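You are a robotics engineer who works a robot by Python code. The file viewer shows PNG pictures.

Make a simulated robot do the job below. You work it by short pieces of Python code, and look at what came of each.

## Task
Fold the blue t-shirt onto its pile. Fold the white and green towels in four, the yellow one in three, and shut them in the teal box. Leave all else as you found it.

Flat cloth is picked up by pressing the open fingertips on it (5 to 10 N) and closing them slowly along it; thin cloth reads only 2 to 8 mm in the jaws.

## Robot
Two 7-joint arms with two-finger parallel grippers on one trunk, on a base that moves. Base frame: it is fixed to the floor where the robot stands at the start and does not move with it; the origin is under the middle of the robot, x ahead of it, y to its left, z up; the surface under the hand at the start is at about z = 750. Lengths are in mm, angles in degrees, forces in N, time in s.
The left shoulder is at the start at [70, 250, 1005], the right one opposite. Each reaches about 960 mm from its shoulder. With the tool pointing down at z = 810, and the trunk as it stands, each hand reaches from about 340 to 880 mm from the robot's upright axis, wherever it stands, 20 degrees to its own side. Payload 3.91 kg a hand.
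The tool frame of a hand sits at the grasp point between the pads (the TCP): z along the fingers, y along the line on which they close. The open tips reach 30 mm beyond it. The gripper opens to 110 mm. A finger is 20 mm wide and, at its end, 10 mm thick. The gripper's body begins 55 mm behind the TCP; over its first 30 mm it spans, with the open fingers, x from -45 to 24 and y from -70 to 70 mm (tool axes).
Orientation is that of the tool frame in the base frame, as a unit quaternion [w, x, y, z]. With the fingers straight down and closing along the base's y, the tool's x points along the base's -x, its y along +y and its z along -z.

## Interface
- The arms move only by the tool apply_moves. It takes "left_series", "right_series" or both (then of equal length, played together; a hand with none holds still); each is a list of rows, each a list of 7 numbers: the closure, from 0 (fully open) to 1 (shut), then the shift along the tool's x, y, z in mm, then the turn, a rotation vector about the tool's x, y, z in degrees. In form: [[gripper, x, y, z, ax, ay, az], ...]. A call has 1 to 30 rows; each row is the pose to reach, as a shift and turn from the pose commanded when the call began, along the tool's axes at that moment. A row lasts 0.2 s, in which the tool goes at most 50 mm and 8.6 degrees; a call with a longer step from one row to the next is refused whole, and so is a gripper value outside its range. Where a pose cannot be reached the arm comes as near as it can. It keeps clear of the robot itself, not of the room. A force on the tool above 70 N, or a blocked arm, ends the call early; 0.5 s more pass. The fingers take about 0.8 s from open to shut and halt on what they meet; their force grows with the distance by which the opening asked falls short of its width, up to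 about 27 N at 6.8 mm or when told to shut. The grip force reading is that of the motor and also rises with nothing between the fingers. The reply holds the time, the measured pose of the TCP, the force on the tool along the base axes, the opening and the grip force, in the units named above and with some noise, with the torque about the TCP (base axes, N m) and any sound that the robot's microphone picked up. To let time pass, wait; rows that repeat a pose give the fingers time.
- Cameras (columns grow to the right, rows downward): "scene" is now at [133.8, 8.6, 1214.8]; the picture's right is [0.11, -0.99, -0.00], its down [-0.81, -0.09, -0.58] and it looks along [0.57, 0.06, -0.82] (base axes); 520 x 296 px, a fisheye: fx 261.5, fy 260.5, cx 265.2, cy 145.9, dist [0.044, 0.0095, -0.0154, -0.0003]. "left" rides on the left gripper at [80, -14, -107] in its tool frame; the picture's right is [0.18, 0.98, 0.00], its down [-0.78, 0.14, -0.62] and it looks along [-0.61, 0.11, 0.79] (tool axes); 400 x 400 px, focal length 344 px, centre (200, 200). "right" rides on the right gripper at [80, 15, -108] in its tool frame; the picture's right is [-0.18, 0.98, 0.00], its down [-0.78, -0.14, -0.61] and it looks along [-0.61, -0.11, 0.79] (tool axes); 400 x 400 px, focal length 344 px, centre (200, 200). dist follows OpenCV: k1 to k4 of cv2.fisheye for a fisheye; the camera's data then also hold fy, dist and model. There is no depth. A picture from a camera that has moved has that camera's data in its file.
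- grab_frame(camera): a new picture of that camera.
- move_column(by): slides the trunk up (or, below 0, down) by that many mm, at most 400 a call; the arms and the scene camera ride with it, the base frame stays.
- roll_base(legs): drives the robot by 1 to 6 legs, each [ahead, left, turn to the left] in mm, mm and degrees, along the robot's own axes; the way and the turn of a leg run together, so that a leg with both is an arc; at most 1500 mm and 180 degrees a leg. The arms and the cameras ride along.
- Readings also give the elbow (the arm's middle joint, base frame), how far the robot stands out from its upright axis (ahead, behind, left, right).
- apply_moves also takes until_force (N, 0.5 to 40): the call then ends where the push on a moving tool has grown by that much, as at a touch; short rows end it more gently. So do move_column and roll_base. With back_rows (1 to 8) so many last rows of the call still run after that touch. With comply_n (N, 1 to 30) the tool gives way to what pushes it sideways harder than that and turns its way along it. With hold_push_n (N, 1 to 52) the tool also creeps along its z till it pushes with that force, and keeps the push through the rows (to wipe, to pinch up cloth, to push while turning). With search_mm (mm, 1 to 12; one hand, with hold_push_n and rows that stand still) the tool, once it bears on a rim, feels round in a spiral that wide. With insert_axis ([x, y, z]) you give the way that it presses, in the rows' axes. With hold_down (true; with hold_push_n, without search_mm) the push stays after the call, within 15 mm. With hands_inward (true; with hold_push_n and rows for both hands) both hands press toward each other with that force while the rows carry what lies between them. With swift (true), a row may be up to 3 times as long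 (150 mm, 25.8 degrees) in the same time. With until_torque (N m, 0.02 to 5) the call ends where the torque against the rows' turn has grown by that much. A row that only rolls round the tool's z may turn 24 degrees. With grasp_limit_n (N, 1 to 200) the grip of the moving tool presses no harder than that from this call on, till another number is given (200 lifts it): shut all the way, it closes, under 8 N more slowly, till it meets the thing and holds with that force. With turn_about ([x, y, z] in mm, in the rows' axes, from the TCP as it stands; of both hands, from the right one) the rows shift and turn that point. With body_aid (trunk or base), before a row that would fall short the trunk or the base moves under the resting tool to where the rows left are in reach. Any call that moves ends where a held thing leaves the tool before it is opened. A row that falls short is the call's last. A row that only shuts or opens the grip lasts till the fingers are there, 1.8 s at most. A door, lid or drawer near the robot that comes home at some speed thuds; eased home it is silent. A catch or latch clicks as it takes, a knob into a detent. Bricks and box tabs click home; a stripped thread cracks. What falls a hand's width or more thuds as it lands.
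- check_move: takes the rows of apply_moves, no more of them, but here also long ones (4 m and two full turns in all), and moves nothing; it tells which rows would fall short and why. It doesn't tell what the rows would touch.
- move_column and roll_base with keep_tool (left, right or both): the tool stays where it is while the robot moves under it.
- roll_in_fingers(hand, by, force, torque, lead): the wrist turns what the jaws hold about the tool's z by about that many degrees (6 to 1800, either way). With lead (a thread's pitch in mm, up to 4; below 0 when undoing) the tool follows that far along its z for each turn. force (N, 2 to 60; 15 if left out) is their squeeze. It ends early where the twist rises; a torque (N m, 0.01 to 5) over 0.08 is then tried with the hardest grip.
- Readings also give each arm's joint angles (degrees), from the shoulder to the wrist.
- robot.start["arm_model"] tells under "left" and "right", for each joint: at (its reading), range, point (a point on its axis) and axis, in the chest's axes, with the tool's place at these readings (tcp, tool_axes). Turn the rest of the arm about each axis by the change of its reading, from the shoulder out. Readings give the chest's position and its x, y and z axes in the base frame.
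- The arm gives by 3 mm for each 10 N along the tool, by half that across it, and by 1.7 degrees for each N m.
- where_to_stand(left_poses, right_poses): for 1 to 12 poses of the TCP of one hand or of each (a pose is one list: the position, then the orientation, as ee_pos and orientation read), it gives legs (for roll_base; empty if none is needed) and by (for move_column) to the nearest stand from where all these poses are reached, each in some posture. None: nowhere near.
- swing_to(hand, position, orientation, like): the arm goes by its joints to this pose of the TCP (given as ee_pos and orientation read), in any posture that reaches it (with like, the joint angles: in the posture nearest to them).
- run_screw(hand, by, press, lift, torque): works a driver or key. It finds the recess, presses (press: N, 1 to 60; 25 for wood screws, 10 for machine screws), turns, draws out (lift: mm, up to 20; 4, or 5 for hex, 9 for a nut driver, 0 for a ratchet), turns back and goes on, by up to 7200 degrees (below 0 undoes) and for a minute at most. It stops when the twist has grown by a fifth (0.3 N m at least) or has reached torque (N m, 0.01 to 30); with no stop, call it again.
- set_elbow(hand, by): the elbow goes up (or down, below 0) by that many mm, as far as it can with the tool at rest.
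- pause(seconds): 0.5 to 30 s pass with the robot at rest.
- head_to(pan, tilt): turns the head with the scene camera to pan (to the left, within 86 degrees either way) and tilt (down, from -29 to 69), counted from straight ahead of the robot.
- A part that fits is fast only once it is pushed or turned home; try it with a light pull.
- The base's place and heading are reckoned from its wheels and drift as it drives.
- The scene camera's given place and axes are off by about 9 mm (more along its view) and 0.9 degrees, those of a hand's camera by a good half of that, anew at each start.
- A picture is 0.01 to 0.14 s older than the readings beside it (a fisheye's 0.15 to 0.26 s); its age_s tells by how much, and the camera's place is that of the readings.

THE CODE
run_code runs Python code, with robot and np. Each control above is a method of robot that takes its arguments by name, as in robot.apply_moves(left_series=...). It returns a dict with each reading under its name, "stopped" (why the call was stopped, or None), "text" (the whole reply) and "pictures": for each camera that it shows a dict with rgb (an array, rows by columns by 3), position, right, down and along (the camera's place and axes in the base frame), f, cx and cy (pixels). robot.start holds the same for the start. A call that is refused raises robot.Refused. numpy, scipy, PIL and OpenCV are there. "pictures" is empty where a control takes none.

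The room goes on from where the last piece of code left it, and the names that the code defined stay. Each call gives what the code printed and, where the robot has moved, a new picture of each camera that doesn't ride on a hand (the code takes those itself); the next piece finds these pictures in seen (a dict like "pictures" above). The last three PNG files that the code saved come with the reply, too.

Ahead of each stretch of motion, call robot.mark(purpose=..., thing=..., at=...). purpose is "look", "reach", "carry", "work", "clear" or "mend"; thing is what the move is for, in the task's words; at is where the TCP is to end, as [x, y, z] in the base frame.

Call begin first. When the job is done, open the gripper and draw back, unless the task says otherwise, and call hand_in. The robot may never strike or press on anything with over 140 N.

Request:
begin()

```text
The code runs in /workdir/runs/start0.
time: 0.0
left_ee_pos: [469.9, 163.1, 949.8]
left_orientation: [0.0, 0.004, 1.0, -0.002]
left_ft_force: [0.0, 0.0, 0.0]
left_torque: [0.0, 0.0, 0.0]
left_grip_width: 109.9
left_grasp_force: 0.1
left_joint angles: [106.4, 44.2, -86.9, 118.7, 107.3, -96.7, 75.5]
left_elbow: [357.8, 515.1, 1091.0]
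right_ee_pos: [458.4, -203.2, 929.8]
right_orientation: [0.001, 0.001, 1.0, -0.003]
right_ft_force: [0.0, 0.0, 0.0]
right_torque: [0.0, 0.0, 0.0]
right_grip_width: 109.9
right_grasp_force: 0.1
right_joint angles: [102.7, 50.7, -85.0, 122.8, -75.5, 98.2, -106.5]
right_elbow: [331.9, -547.0, 1066.2]
trunk travel left (down, up): [-440.0, 500.0]
robot x, y, heading: [-2.5, -1.9, 0.1]
stands out: [520.0, 290.0, 590.0, 620.0]
chest position: [3.6, -0.0, 1004.5]
chest axes: [[1.0, 0.0, -0.0036], [0.0, 1.0, 0.0001], [0.0036, -0.0001, 1.0]]
head pan, tilt: [6.4, 54.7]
at 0 s; pictures: scene
```

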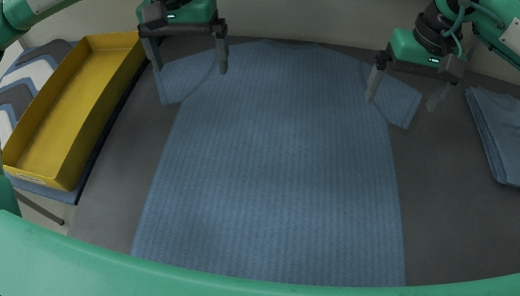

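```python
import cv2, json
from PIL import Image
print(robot.start.keys())
print(robot.start['arm_model'])
def save(p,name,s=3):
    im=Image.fromarray(np.asarray(p['rgb']).astype(np.uint8))
    im=im.resize((im.width*s,im.height*s),Image.BICUBIC); im.save(name)
for c,s in (('scene',3),('left',2),('right',2)):
    r=robot.grab_frame(camera=c)
    p=r['pictures'][c]
    print({k:v for k,v in p.items() if k!='rgb'})
    save(p,c+'.png',s)
print(r['text'])
```

```text
dict_keys(['stopped', 'text', 'time', 'left_ee_pos', 'left_orientation', 'left_ft_force', 'left_torque', 'left_grip_width', 'left_grasp_force', 'left_joint angles', 'left_elbow', 'right_ee_pos', 'right_orientation', 'right_ft_force', 'right_torque', 'right_grip_width', 'right_grasp_force', 'right_joint angles', 'right_elbow', 'trunk travel left (down, up)', 'robot x, y, heading', 'stands out', 'chest position', 'chest axes', 'head pan, tilt', 'pictures', 'arm_model'])
{'left': {'at': [106.43, 44.24, -86.86, 118.72, 107.26, -96.71, 75.49], 'range': [[-66.0, 170.0], [-23.0, 147.0], [-147.0, 147.0], [2.0, 144.0], [-164.0, 164.0], [-115.0, 115.0], [-172.0, 172.0]], 'point': [[66.4, 174.5, 0.5], [66.4, 250.1, 0.5], [148.8, 333.9, 25.1], [354.0, 514.9, 87.6], [400.9, 406.3, 108.1], [461.7, 164.1, 138.9], [462.2, 163.9, 83.9]], 'axis': [[0.0, -1.0, 0.0001], [-0.2862, 0.0001, 0.9582], [-0.6865, -0.6977, -0.205], [0.3224, -0.0393, -0.9458], [-0.2417, 0.9626, -0.1224], [-0.9697, -0.2444, -0.0067], [-0.0079, 0.0038, 1.0]], 'slides': [False, False, False, False, False, False, False], 'tcp': [463.2, 163.4, -51.1], 'tool_axes': [[-0.9999, 0.0064, -0.0079], [0.0064, 1.0, -0.0037], [0.0079, -0.0038, -1.0]]}, 'right': {'at': [102.67, 50.71, -84.98, 122.83, -75.47, 98.24, -106.47], 'range': [[-66.0, 170.0], [-23.0, 147.0], [-147.0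, 147.0], [2.0, 144.0], [-164.0, 164.0], [-115.0, 115.0], [-172.0, 172.0]], 'point': [[66.4, -174.3, 0.6], [66.4, -249.9, 0.6], [140.5, -342.7, 17.6], [327.9, -546.8, 62.2], [379.4, -440.6, 83.9], [450.0, -201.6, 119.0], [450.5, -202.0, 64.0]], 'axis': [[0.0, -1.0, 0.0001], [0.2229, -0.0001, -0.9749], [0.6173, -0.774, 0.1412], [-0.2881, -0.0553, 0.956], [0.2805, 0.9497, 0.1395], [-0.9586, 0.2846, -0.0099], [0.0083, -0.0065, -0.9999]], 'slides': [False, False, False, False, False, False, False], 'tcp': [451.6, -202.9, -71.0], 'tool_axes': [[-1.0, 0.0012, -0.0084], [0.0013, 1.0, -0.0065], [0.0083, -0.0065, -0.9999]]}}
{'position': array([ 133.8,    8.6, 1214.8]), 'right': array([ 1.107e-01, -9.939e-01, -5.000e-04]), 'down': array([-0.8128, -0.0902, -0.5756]), 'along': array([ 0.572 ,  0.0641, -0.8178]), 'f': 261.5, 'cx': 265.2, 'cy': 145.9, 'fy': 260.5, 'dist': array([ 0.044 ,  0.0095, -0.0154, -0.0003]), 'model': 'fisheye', 'age_s': 0.209}
{'position': array([ 390.1,  149.3, 1057.8]), 'right': array([-0.1714,  0.9852, -0.0029]), 'down': array([0.776 , 0.1368, 0.6157]), 'along': array([ 0.6071,  0.1033, -0.788 ]), 'f': 344.4, 'cx': 200.0, 'cy': 200.0, 'age_s': 0.05}
{'position': array([ 378.4, -188.3, 1036.6]), 'right': array([ 0.1799,  0.9837, -0.005 ]), 'down': array([ 0.7745, -0.1384,  0.6172]), 'along': array([ 0.6064, -0.1148, -0.7868]), 'f': 344.4, 'cx': 200.0, 'cy': 200.0, 'age_s': 0.038}
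taken
at 0 s; pictures: scene.png, left.png, right.png
```

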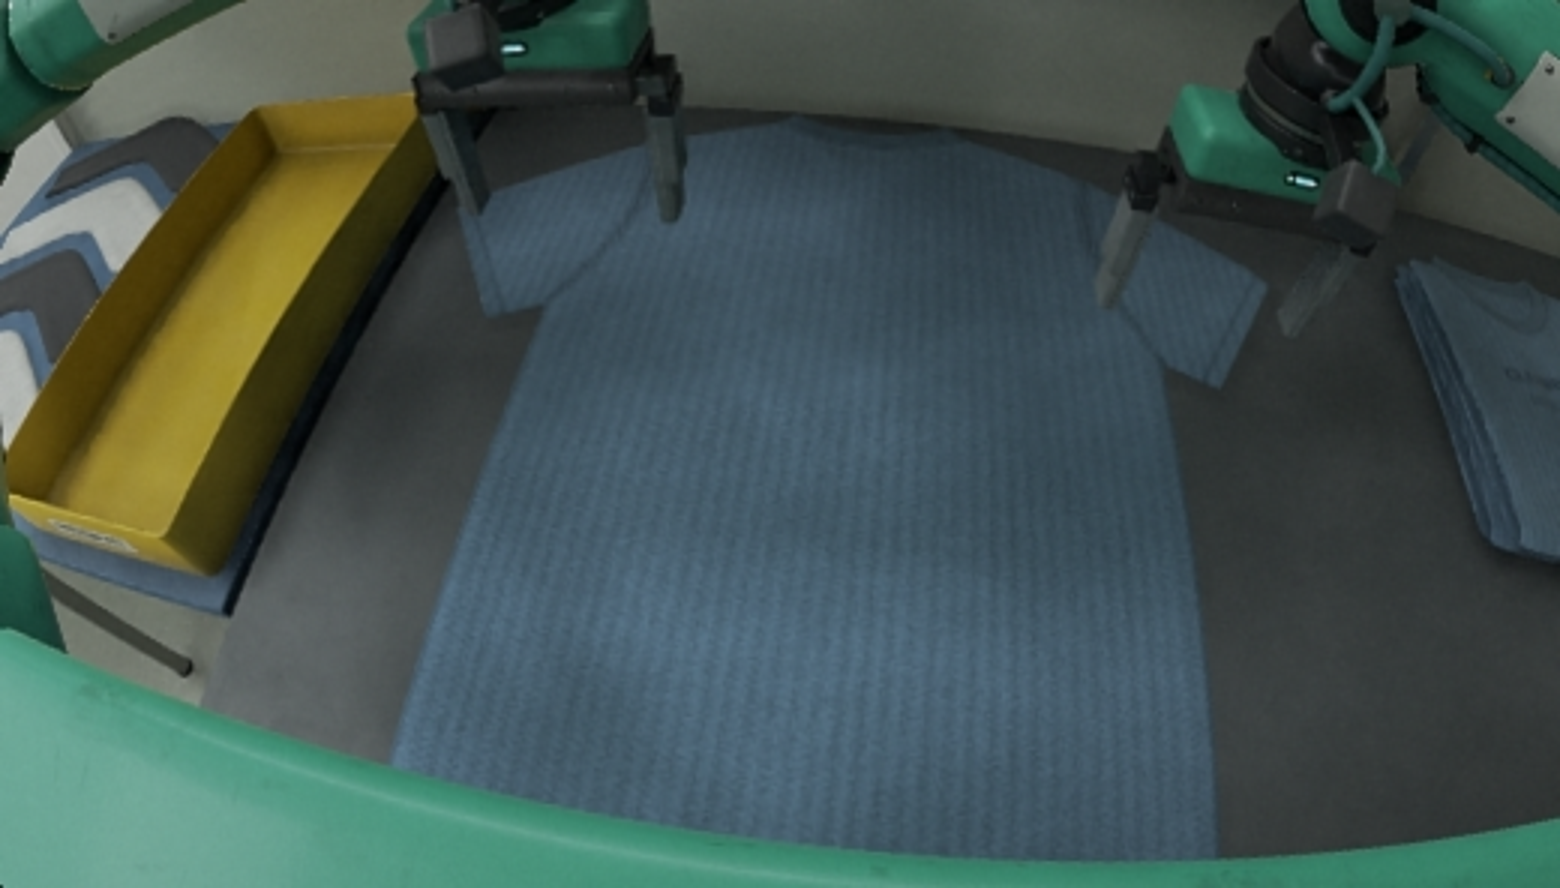

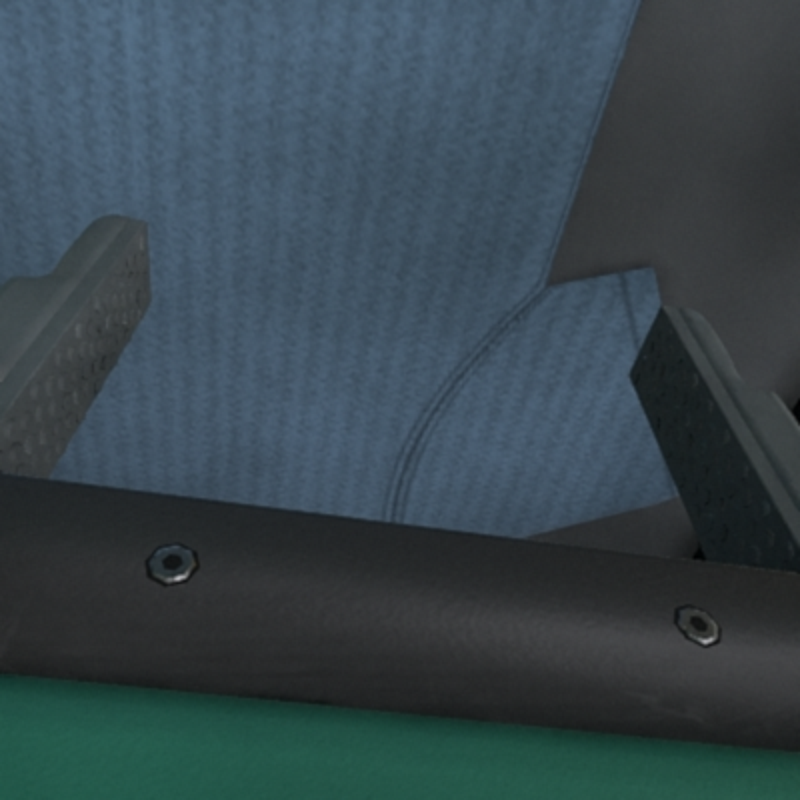

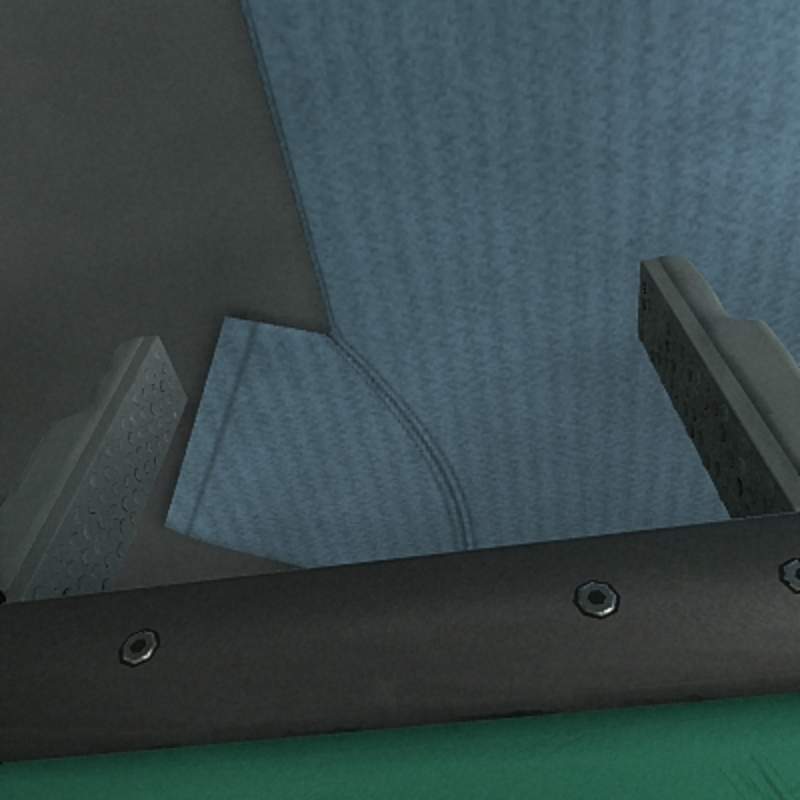

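```python
def unproj(p,u,v):
    u=np.atleast_1d(np.asarray(u,float)); v=np.atleast_1d(np.asarray(v,float))
    if p.get('model')=='fisheye':
        x=(u-p['cx'])/p['f']; y=(v-p['cy'])/p['fy']
        td=np.hypot(x,y); t=td.copy(); k=p['dist']
        for i in range(20):
            t=t-(t*(1+k[0]*t**2+k[1]*t**4+k[2]*t**6+k[3]*t**8)-td)/(1+3*k[0]*t**2+5*k[1]*t**4+7*k[2]*t**6+9*k[3]*t**8)
        s=np.where(td>1e-9,np.sin(t)/np.maximum(td,1e-9),1)
        d=np.stack([x*s,y*s,np.cos(t)],-1)
    else:
        d=np.stack([(u-p['cx'])/p['f'],(v-p['cy'])/p['f'],np.ones_like(u)],-1)
    R=np.stack([p['right'],p['down'],p['along']],0)
    d=d@R
    return d/np.linalg.norm(d,axis=-1,keepdims=True)
def hit(p,u,v,z=750):
    d=unproj(p,u,v); o=np.asarray(p['position'])
    t=(z-o[2])/d[...,2]
    r=o+d*t[...,None]
    return r[0] if len(r)==1 else r
def proj(p,P):
    P=np.asarray(P,float)
    R=np.stack([p['right'],p['down'],p['along']],0)
    c=(P-np.asarray(p['position']))@R.T
    if p.get('model')=='fisheye':
        r=np.hypot(c[...,0],c[...,1]); t=np.arctan2(r,c[...,2]); k=p['dist']
        td=t*(1+k[0]*t**2+k[1]*t**4+k[2]*t**6+k[3]*t**8)
        td=np.where(t>1.45,50,td)
        s=td/np.maximum(r,1e-9)
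        return np.stack([p['cx']+p['f']*c[...,0]*s,p['cy']+p['fy']*c[...,1]*s],-1)
    z=np.where(c[...,2]>1,c[...,2],1e-6)
    return np.stack([p['cx']+p['f']*c[...,0]/z,p['cy']+p['f']*c[...,1]/z],-1)
def ortho(p,x0,x1,y0,y1,z=750,s=1.0,name=None,grid=100,gain=1.0):
    # picture: up = +x, left = +y
    xs=np.arange(x1,x0,-1/s); ys=np.arange(y1,y0,-1/s)
    X,Y=np.meshgrid(xs,ys,indexing='ij')
    uv=proj(p,np.stack([X,Y,np.full_like(X,z)],-1)).astype(np.float32)
    uv=np.clip(uv,-1000,3000)
    im=cv2.remap(np.asarray(p['rgb']).astype(np.uint8),uv[...,0],uv[...,1],cv2.INTER_CUBIC)
    im=np.clip(im.astype(float)*gain,0,255).astype(np.uint8)
    if grid:
        ov=im.copy()
        for x in range(int(np.ceil(x0/grid))*grid,int(x1)+1,grid):
            r=int(round((x1-x)*s)); cv2.line(ov,(0,r),(im.shape[1],r),(255,255,0),1)
        for y in range(int(np.ceil(y0/grid))*grid,int(y1)+1,grid):
            c=int(round((y1-y)*s)); cv2.line(ov,(c,0),(c,im.shape[0]),(255,255,0),1)
        im=cv2.addWeighted(ov,0.3,im,0.7,0)
        for x in range(int(np.ceil(x0/grid))*grid,int(x1)+1,grid):
            r=int(round((x1-x)*s)); cv2.putText(im,str(x),(2,r-2),0,0.45,(255,255,0),1)
        for y in range(int(np.ceil(y0/grid))*grid,int(y1)+1,grid):
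            c=int(round((y1-y)*s)); cv2.putText(im,str(y),(c+2,12),0,0.45,(255,255,0),1)
    if name: Image.fromarray(im).save(name)
    return im
def grab(c): return robot.grab_frame(camera=c)['pictures'][c]
S0=grab('scene'); L0=grab('left'); R0=grab('right')
robot.mark(purpose='look',thing='pile, towels and teal box',at=[458,-203,930])
r=robot.head_to(pan=-55,tilt=40); print(r['text'])
S1=grab('scene'); save(S1,'s1.png')
```

```text
time: 1.7
left_ee_pos: [469.9, 162.9, 950.0]
left_orientation: [0.0, 0.004, 1.0, -0.002]
left_ft_force: [0.2, -0.1, 0.1]
left_torque: [0.01, 0.03, 0.0]
left_grip_width: 109.9
left_grasp_force: 0.1
left_joint angles: [106.4, 44.2, -86.9, 118.7, 107.3, -96.8, 75.5]
left_elbow: [358.0, 513.9, 1091.1]
right_ee_pos: [458.5, -203.5, 930.0]
right_orientation: [0.0, 0.001, 1.0, -0.003]
right_ft_force: [0.0, 0.0, -0.1]
right_torque: [0.0, 0.0, 0.0]
right_grip_width: 109.9
right_grasp_force: 0.0
right_joint angles: [102.7, 50.7, -85.0, 122.8, -75.4, 98.3, -106.5]
right_elbow: [331.9, -547.0, 1066.2]
trunk travel left (down, up): [-440.0, 500.0]
robot x, y, heading: [-2.5, -1.9, 0.1]
stands out: [520.0, 290.0, 590.0, 620.0]
chest position: [3.6, -0.1, 1004.5]
chest axes: [[1.0, 0.0, -0.0036], [0.0, 1.0, 0.0002], [0.0036, -0.0002, 1.0]]
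head pan, tilt: [-55.0, 39.9]
at 2 s; pictures: scene, s1.png
```

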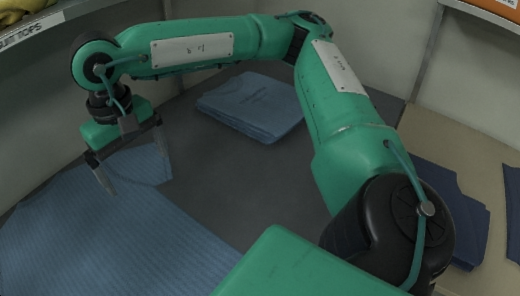

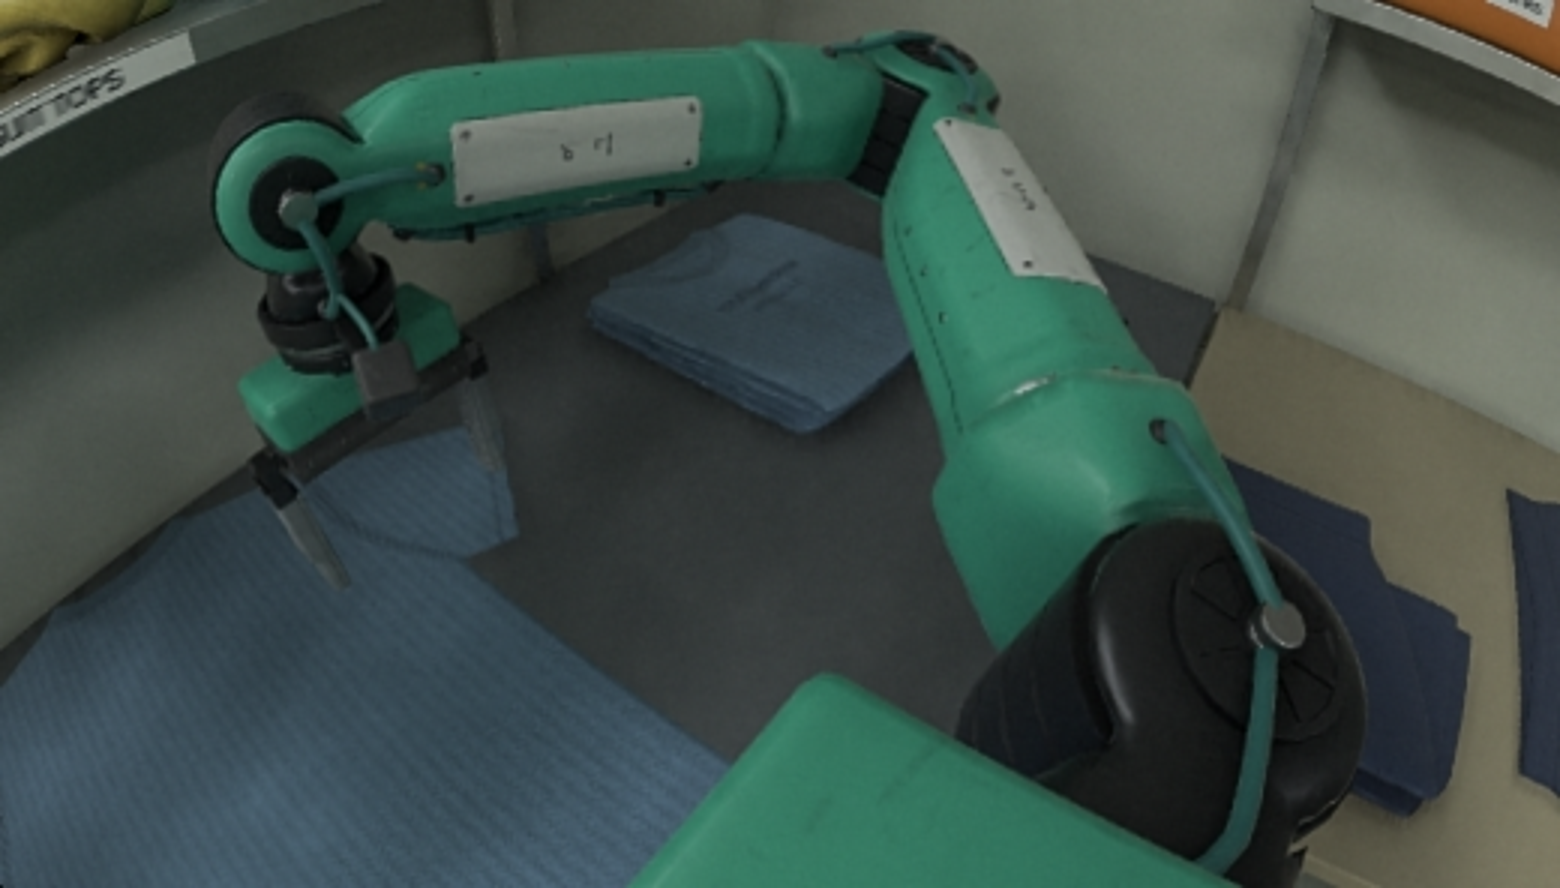

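```python
r=robot.head_to(pan=-86,tilt=20)
S2=grab('scene'); save(S2,'s2.png')
r=robot.head_to(pan=0,tilt=15)
S3=grab('scene'); save(S3,'s3.png')
r=robot.head_to(pan=80,tilt=25)
S4=grab('scene'); save(S4,'s4.png')
```

```text
at 7 s; pictures: scene, s2.png, s3.png, s4.png
```

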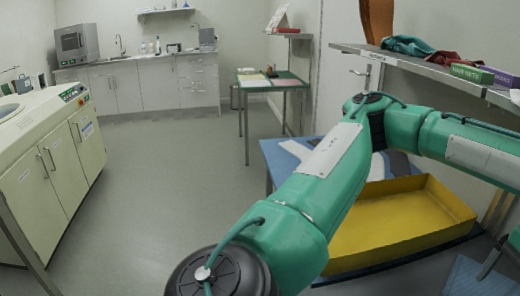

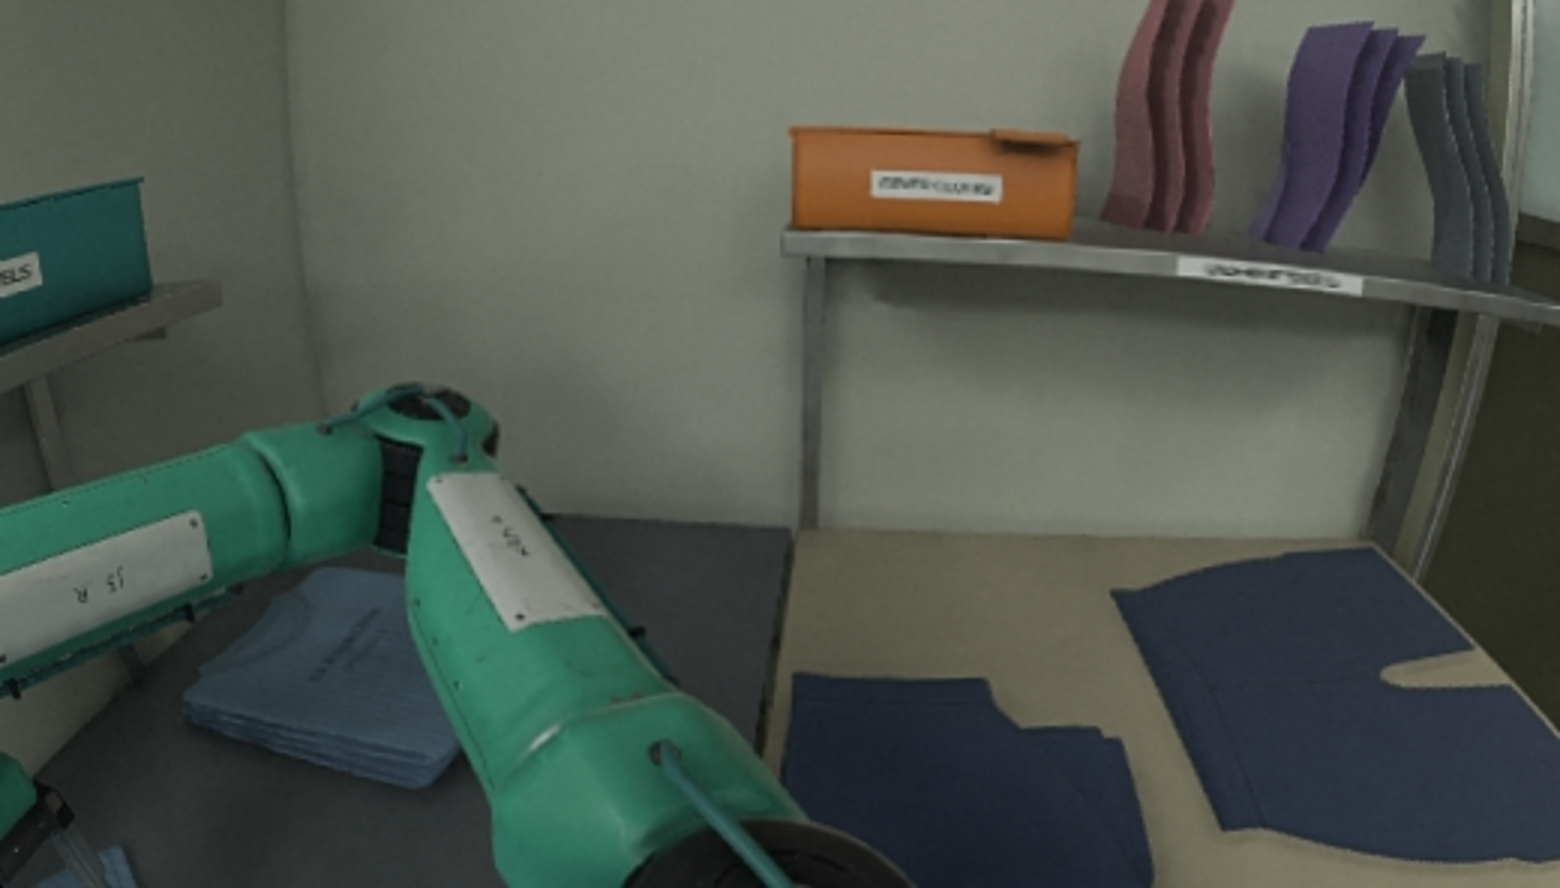

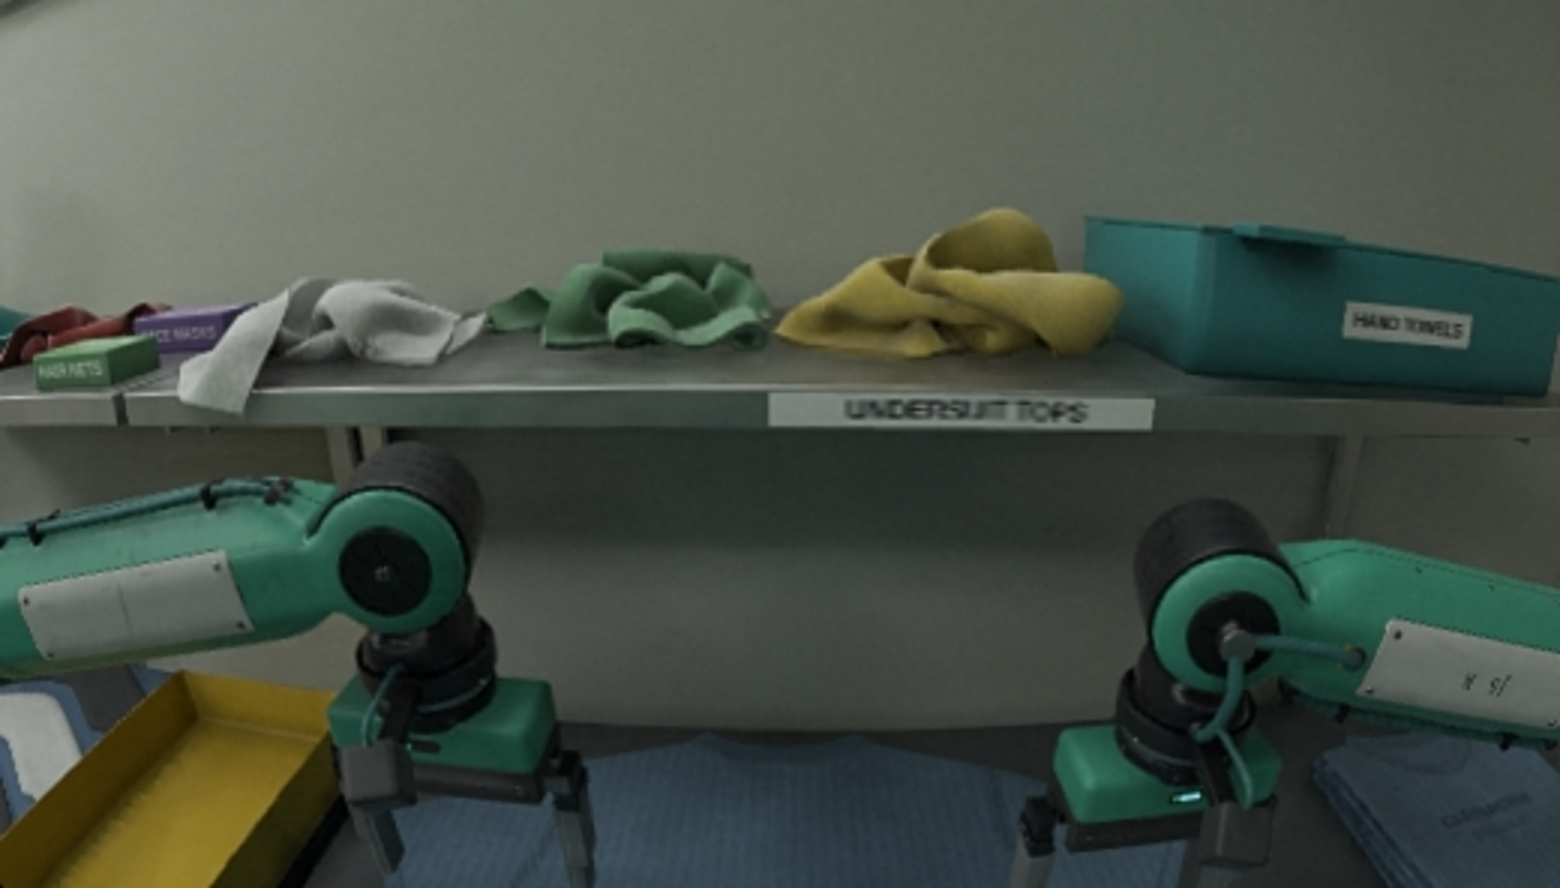

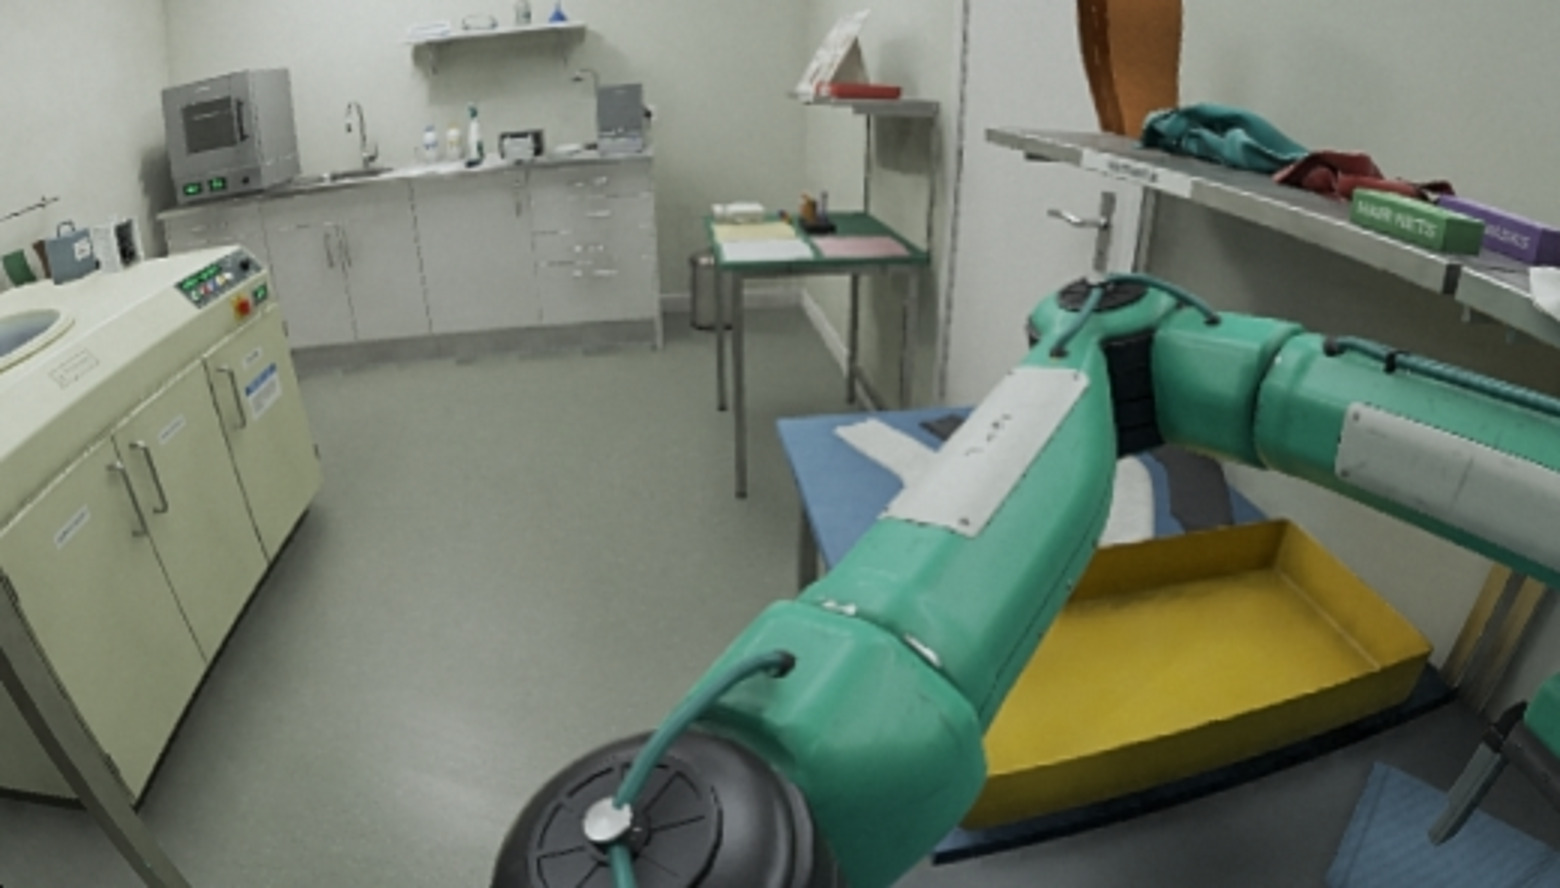

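```python
ortho(S0,0,900,-800,700,name='o0.png',gain=1.5)
ortho(S1,-300,900,-1200,300,name='o1.png',gain=1.5)
for nm,p,pts in (('L0',L0,[(275,143),(327,134),(319,0)]),('R0',R0,[(165,167),(113,159),(82,262),(120,0)])):
    for u,v in pts: print(nm,u,v,hit(p,u,v).round())
for u,v in [(547,305),(487,315),(1163,367),(1221,388),(1267,286),(795,118),(945,130),(392,765),(1217,858)]:
    print('S0',hit(S0,u/3-.33,v/3-.33).round())
for u,v in [(770,392),(1155,398),(770,427),(1153,430),(122,395),(1190,372),(1550,395),(1205,227),(1085,216)]:
    d=unproj(S3,u/3-.33,v/3-.33)[0]; print('S3',u,v,S3['position'],(d/d[0]).round(3))
```

```text
L0 275 143 [543. 251. 750.]
L0 327 134 [524. 299. 750.]
L0 319 0 [416. 247. 750.]
R0 165 167 [ 553. -257.  750.]
R0 113 159 [ 535. -304.  750.]
R0 82 262 [ 669. -391.  750.]
R0 120 0 [ 407. -254.  750.]
S0 [576. 274. 750.]
S0 [560. 326. 750.]
S0 [ 565. -250.  750.]
S0 [ 550. -301.  750.]
S0 [ 690. -389.  750.]
S0 [887.  94. 750.]
S0 [886. -70. 750.]
S0 [183. 268. 750.]
S0 [ 180. -240.  750.]
S3 770 392 [ 1.6040e+02 -2.0000e-01  1.2815e+03] [ 1.     0.035 -0.21 ]
S3 1155 398 [ 1.6040e+02 -2.0000e-01  1.2815e+03] [ 1.    -0.497 -0.214]
S3 770 427 [ 1.6040e+02 -2.0000e-01  1.2815e+03] [ 1.     0.035 -0.257]
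S3 1153 430 [ 1.6040e+02 -2.0000e-01  1.2815e+03] [ 1.    -0.499 -0.26 ]
S3 122 395 [ 1.6040e+02 -2.0000e-01  1.2815e+03] [ 1.     1.124 -0.197]
S3 1190 372 [ 1.6040e+02 -2.0000e-01  1.2815e+03] [ 1.    -0.548 -0.176]
S3 1550 395 [ 1.6040e+02 -2.0000e-01  1.2815e+03] [ 1.    -1.357 -0.191]
S3 1205 227 [ 1.6040e+02 -2.0000e-01  1.2815e+03] [ 1.    -0.554  0.026]
S3 1085 216 [ 1.6040e+02 -2.0000e-01  1.2815e+03] [ 1.    -0.375  0.029]
at 7 s; pictures: o0.png, o1.png
```

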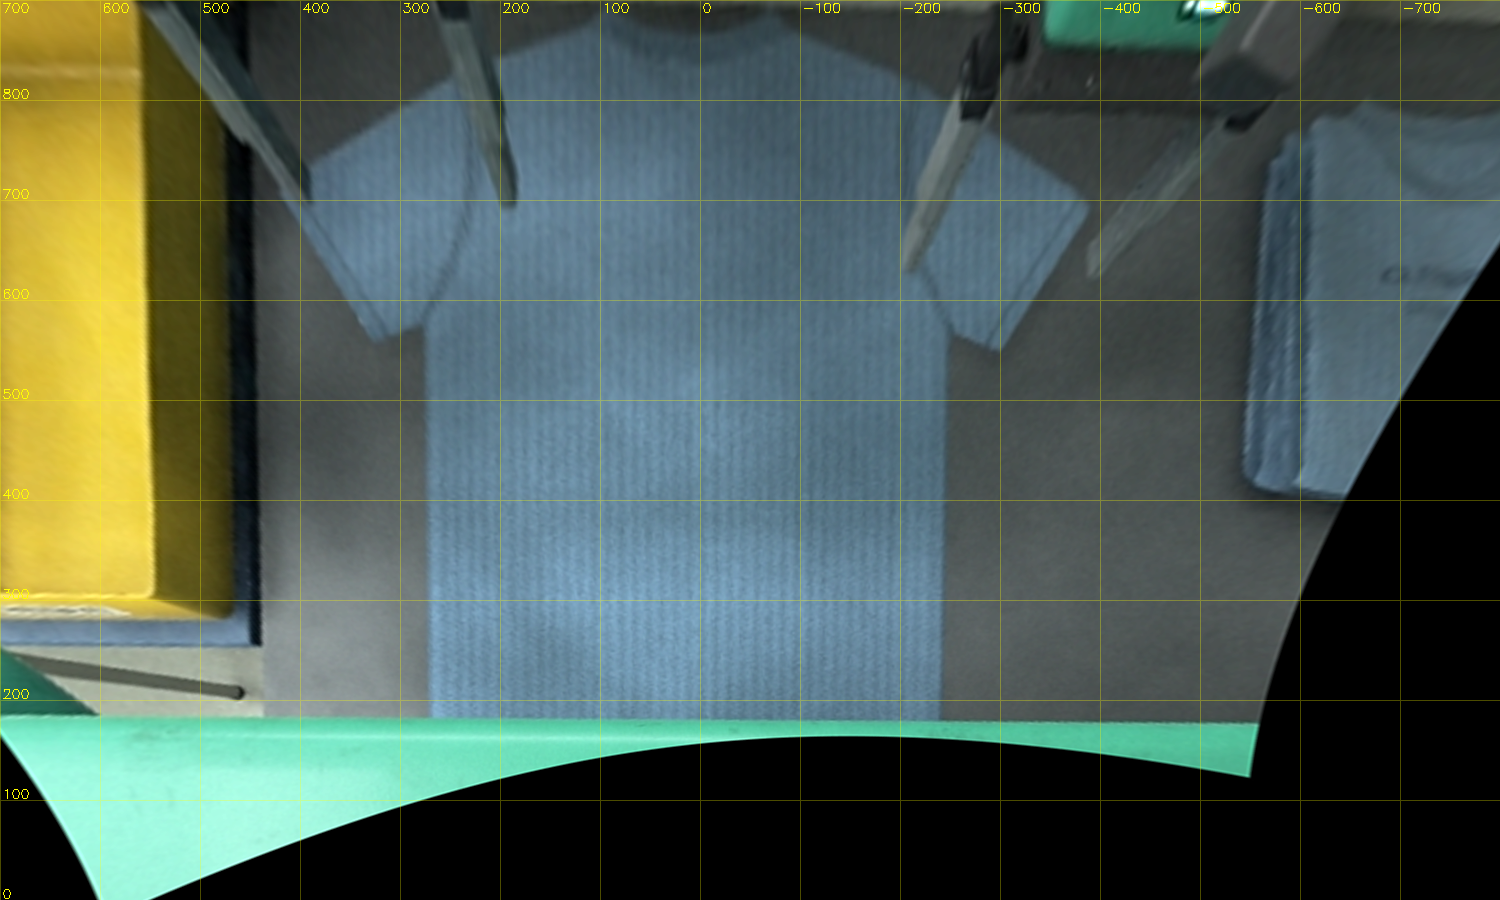

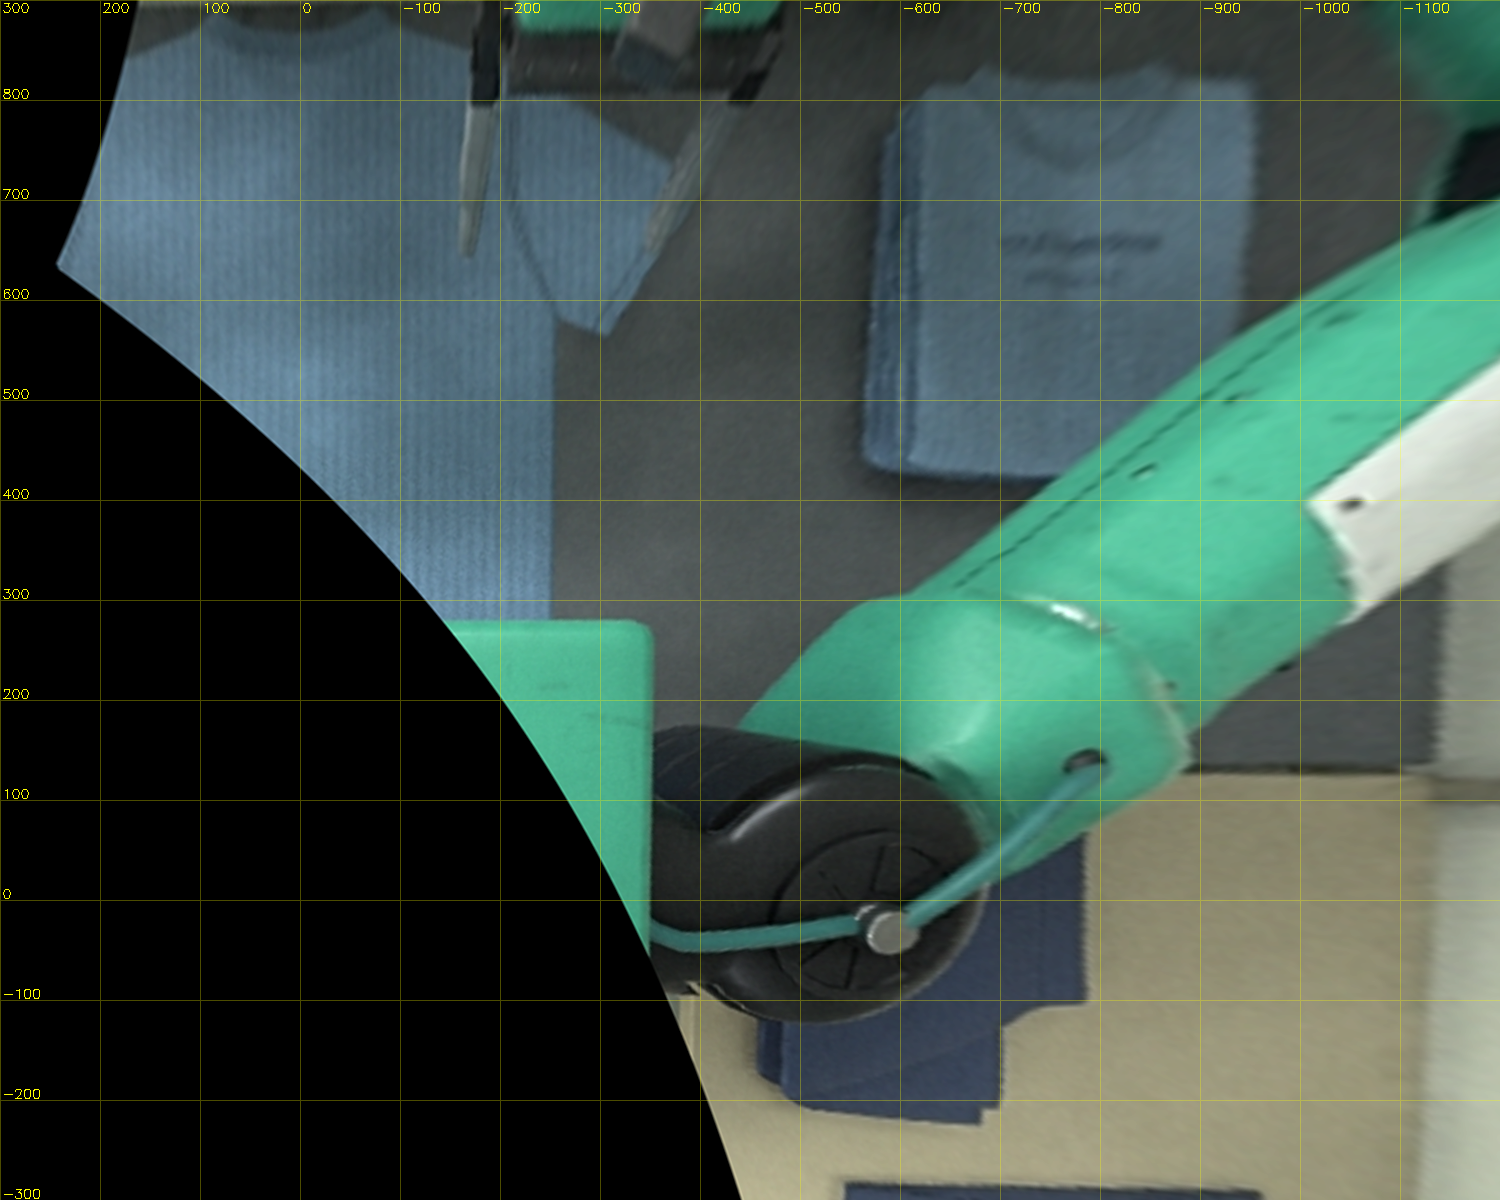

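```python
import time
def tri(obs):
    A=np.zeros((3,3)); b=np.zeros(3); L=[]
    for p,u,v in obs:
        d=unproj(p,u,v)[0]; o=np.asarray(p['position']); M=np.eye(3)-np.outer(d,d); A+=M; b+=M@o; L.append((M,o))
    x=np.linalg.solve(A,b)
    return x.round(1),[round(float(np.linalg.norm(M@(x-o))),1) for M,o in L]
def k3(p,u,v,s=3): return (p,(u+.5)/s-.5,(v+.5)/s-.5)
print('shelf joint top',tri([k3(S3,122,395),k3(S4,1457,268)]))
print('shelf joint bot',tri([k3(S3,122,425),k3(S4,1450,295)]))
print('label corner top',tri([k3(S3,1155,398),k3(S1,188,32)]))
print('label corner bot',tri([k3(S3,1153,430),k3(S1,195,63)]))
print('box top right',tri([k3(S3,1559,276),k3(S2,143,179)]))
print('box bot right',tri([k3(S3,1548,395),k3(S2,152,293)]))
print('pile corner',tri([k3(S0,1520,535),k3(S1,828,410),k3(S2,432,762)]))
print('sleeve corner',tri([k3(S0,1221,388),k3(S1,518,537)]))
for p in (S0,S1,S2,S3,S4): print(p['position'],p['along'])
```

```text
shelf joint top (array([ 506. ,  387.9, 1209.1]), [4.3, 4.3])
shelf joint bot (array([ 497.8,  383.4, 1193.6]), [3.9, 3.9])
label corner top (array([ 518.1, -179.7, 1207.4]), [3.1, 3.1])
label corner bot (array([ 512.2, -177.7, 1192.6]), [3.3, 3.3])
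box top right (array([ 553. , -525.8, 1295.4]), [4.7, 4.7])
box bot right (array([ 531.5, -502.2, 1215.4]), [5.1, 5.1])
pile corner (array([ 413.7, -563.8,  785.1]), [9.3, 5.0, 5.8])
sleeve corner (array([ 550.8, -300.3,  755.6]), [4.6, 4.6])
[ 133.8    8.6 1214.8] [ 0.572   0.0641 -0.8178]
[ 108.9  -78.  1237.5] [ 0.4378 -0.6281 -0.6433]
[  62.1 -105.1 1272.7] [ 0.066  -0.9372 -0.3424]
[ 1.6040e+02 -2.0000e-01  1.2815e+03] [ 9.647e-01  1.000e-04 -2.634e-01]
[  72.5  102.  1263.7] [ 0.1552  0.8933 -0.4219]
at 7 s; pictures: none, as the robot has not moved
```

```python
from scipy.spatial.transform import Rotation as Rot, Slerp
np.set_printoptions(suppress=True,precision=2,linewidth=160)
def q2R(q): return Rot.from_quat([q[1],q[2],q[3],q[0]]).as_matrix()
def R2q(R):
    q=Rot.from_matrix(R).as_quat(); return [float(q[3]),float(q[0]),float(q[1]),float(q[2])]
def Rz(a): return Rot.from_euler('z',a,degrees=True).as_matrix()
def Ry(a): return Rot.from_euler('y',a,degrees=True).as_matrix()
def Rx(a): return Rot.from_euler('x',a,degrees=True).as_matrix()
RD=np.diag([-1.,1,-1])
def ori(yaw=0,tilt=0,roll=0):
    # fingers down, closing along y turned by yaw; tilt>0: tips point forward (along yaw direction)
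    return Rz(yaw)@Ry(-tilt)@Rx(roll)@RD
def pose(p,R): return [float(x) for x in p]+R2q(R)
AM=robot.start['arm_model']
def fk(hand,q):
    m=AM[hand]; R=np.eye(3); t=np.zeros(3); pts=[]; axs=[]
    for i in range(7):
        a=np.array(m['axis'][i]); a=a/np.linalg.norm(a); p=np.array(m['point'][i])
        pts.append(R@p+t); axs.append(R@a)
        Ri=Rot.from_rotvec(a*np.radians(q[i]-m['at'][i])).as_matrix()
        t=R@(p-Ri@p)+t; R=R@Ri
    return R@np.array(m['tcp'])+t, R@np.array(m['tool_axes']).T, np.array(pts), np.array(axs)
for h in ('left','right'):
    print(fk(h,[0,0,0,0,0,0,0])[:3])
def wts(L=None,R=None):
    kw={}
    if L: kw['left_poses']=L
    if R: kw['right_poses']=R
    try:
        r=robot.where_to_stand(**kw); return r['text']
    except robot.Refused as e: return 'refused '+str(e)
print(wts([pose([690,370,780],ori(0,30)),pose([690,-90,790],ori(0,30))],[pose([190,240,780],ori(0,0)),pose([190,40,790],ori(0,0))]))
print(wts([pose([690,370,780],ori(0,30)),pose([690,-90,790],ori(0,30)),pose([190,240,780],ori(0,0)),pose([190,40,790],ori(0,0))]))
print(wts([pose([700,-865,820],ori(-60,45))],[pose([460,-865,820],ori(-45,45))]))
print(wts([pose([740,-620,820],ori(-45,45))],[pose([740,-830,820],ori(-30,45))]))
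```

```text
(array([  69.78,  250.19, -959.53]), array([[-1.,  0.,  0.],
       [ 0.,  1., -0.],
       [-0.,  0., -1.]]), array([[  66.4 ,  174.5 ,    0.5 ],
       [  66.41,  250.1 ,    0.49],
       [  66.82,  250.13, -119.58],
       [  87.82,  250.17, -399.46],
       [  68.26,  250.15, -517.92],
       [  69.16,  250.12, -769.52],
       [  69.37,  250.18, -824.52]]))
(array([  69.87, -249.97, -959.3 ]), array([[-1.,  0.,  0.],
       [ 0.,  1., -0.],
       [-0., -0., -1.]]), array([[  66.4 , -174.3 ,    0.6 ],
       [  66.39, -249.9 ,    0.61],
       [  66.88, -249.84, -119.35],
       [  87.81, -249.83, -399.22],
       [  68.24, -249.89, -517.62],
       [  69.16, -249.95, -769.29],
       [  69.39, -249.91, -824.29]]))
legs: [[-75.0, 75.0, 0.0], [0.0, 0.0, -15.0]]
by: 0.0
legs: [[75.0, -75.0, 0.0]]
by: 300.0
legs: None
by: None
legs: None
by: None
at 7 s; pictures: scene
```

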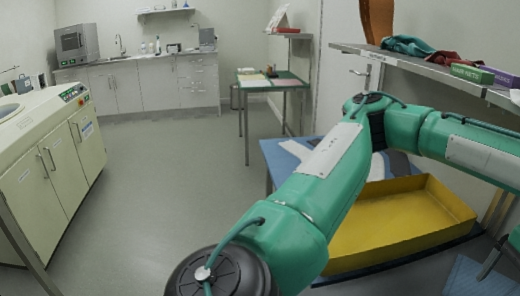

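```python
t0=time.time()
def show(nm,L,R): print(nm,wts(L,R).replace('\n',' '))
show('R far-right',None,[pose([745,-845,820],ori(-30,45))])
show('R far-right vertical',None,[pose([745,-845,820],ori(0,0))])
show('L far-left',[pose([745,-610,820],ori(-50,45))],None)
show('L far-left vertical',[pose([745,-610,820],ori(-50,0))],None)
show('L far-right',[pose([720,-865,820],ori(-60,45))],None)
for t in (45,55,65):
    show('far edge %d'%t,[pose([745,-610,830],ori(-50,t))],[pose([745,-845,830],ori(-32,t))])
    show('right edge %d'%t,[pose([720,-865,830],ori(-60,t))],[pose([440,-865,830],ori(-45,t))])
show('left edge',[pose([720,-590,830],ori(-45,30))],[pose([440,-590,830],ori(-45,30))])
show('near edge',[pose([420,-600,830],ori(-45,30))],[pose([420,-850,830],ori(-45,30))])
print(time.time()-t0)
r=robot.check_move(right_series=[[0,-280,-640,110,0,0,0]]); print(r['text'])
```

```text
R far-right legs: [[150.0, -75.0, 0.0]] by: 0.0
R far-right vertical legs: None by: None
L far-left legs: [[0.0, 0.0, -90.0]] by: 0.0
L far-left vertical legs: [[0.0, -75.0, 0.0], [0.0, 0.0, -90.0]] by: 0.0
L far-right legs: None by: None
far edge 45 legs: None by: None
right edge 45 legs: None by: None
far edge 55 legs: None by: None
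right edge 55 legs: None by: None
far edge 65 legs: None by: None
right edge 65 legs: None by: None
left edge legs: [[0.0, -75.0, 0.0], [0.0, 0.0, -60.0]] by: 0.0
near edge legs: [[-225.0, -300.0, 0.0], [0.0, 0.0, -15.0]] by: 0.0
2.4901769161224365
right hand would fall short: row 1 (row 1: joint 7 at its end (1 is at the shoulder); short by 291.0 mm and 0.0 degrees; no clear posture reaches the last pose from here; it does with the base 141.0 mm ahead and -141.0 to the left; with body_aid the robot looks for a place from which the rows are in reach)
at 7 s; pictures: scene
```

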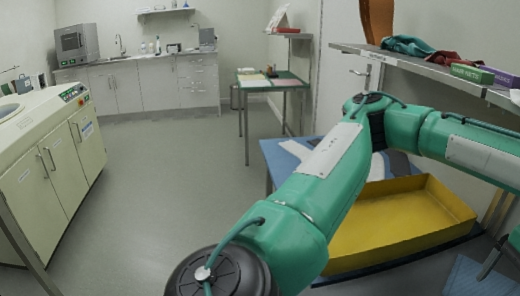

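```python
ST={}
def upd(r):
    for k,v in r.items():
        if k not in('pictures','text'): ST[k]=v
    return r
upd(robot.start); upd(r if False else robot.start)
GR={'left':0.0,'right':0.0}
def cur(h): return np.array(ST[h+'_ee_pos'],float), q2R(ST[h+'_orientation'])
def row(h,p,R,g,base=None):
    p0,R0=base if base is not None else cur(h)
    d=R0.T@(np.asarray(p,float)-p0); rv=np.degrees(Rot.from_matrix(R0.T@R).as_rotvec())
    return [float(np.clip(g,0,1))]+[float(x) for x in d]+[float(x) for x in rv]
def chk(L=None,R=None,off=(0,0,0),head=0):
    # L,R: lists of (p,R); off: pretended shift of base/trunk; head: pretended turn
    kw={}; b=np.array(list(ST['robot x, y, heading'][:2])+[0.]); M=Rz(-head)
    for h,W in(('left',L),('right',R)):
        if W: kw[h+'_series']=[row(h,b+M@(np.array(w[0],float)-np.array(off)-b),M@w[1],GR[h]) for w in W]
    try: return robot.check_move(**kw)['text']
    except robot.Refused as e: return 'refused '+str(e)
for off in ((-60,0,0),(-100,0,0),(-100,0,100),(-140,0,100),(-100,0,200)):
    L=[([690,370,830],ori(0,35)),([690,370,780],ori(0,35)),([690,260,880],ori(0,35)),([690,130,900],ori(0,35)),([690,-80,800],ori(0,35))]
    R=[([190,230,830],ori(0,0)),([190,230,780],ori(0,0)),([190,190,840],ori(0,0,15)),([190,140,850],ori(0,0,25)),([190,70,800],ori(0,0,35))]
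    print(off,chk(L,R,off))
for u,v in [(220,283),(220,303)]:
    print(hit(S2,u/3,v/3,1208))
```

```text
(-60, 0, 0) right hand would fall short: row 4, 5 (row 4: the arm would meet the robot's body; short by 52.0 mm and 11.0 degrees; the last pose is in reach with the trunk moved by 150.0 mm; with body_aid the robot looks for a place from which the rows are in reach)
(-100, 0, 0) every row is in reach
(-100, 0, 100) every row is in reach
(-140, 0, 100) every row is in reach
(-100, 0, 200) every row is in reach
[ 571.39 -614.57 1208.  ]
[ 469.64 -509.96 1208.  ]
at 7 s; pictures: scene
```

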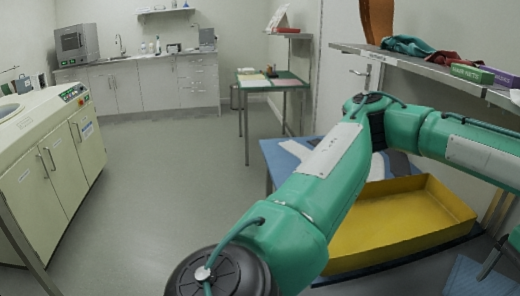

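```python
robot.mark(purpose='reach',thing='blue t-shirt',at=[350,163,950])
r=upd(robot.roll_base(legs=[[-120,0,0]])); print(r['stopped'],r['robot x, y, heading'],r['left_ee_pos'],r['right_ee_pos'])
r=upd(robot.head_to(pan=0,tilt=48))
S5=grab('scene'); save(S5,'s5.png'); L5=grab('left'); R5=grab('right')
ortho(S5,0,950,-800,700,name='o5.png',gain=1.5)
Image.fromarray(np.hstack([L5['rgb'],R5['rgb']])).resize((1600,800),Image.BICUBIC).save('h.png')
```

```text
None [-121.6, -1.2, -0.4] [346.6, 161.1, 950.8] [333.8, -204.9, 930.7]
at 11 s; pictures: scene, s5.png, o5.png, h.png
```

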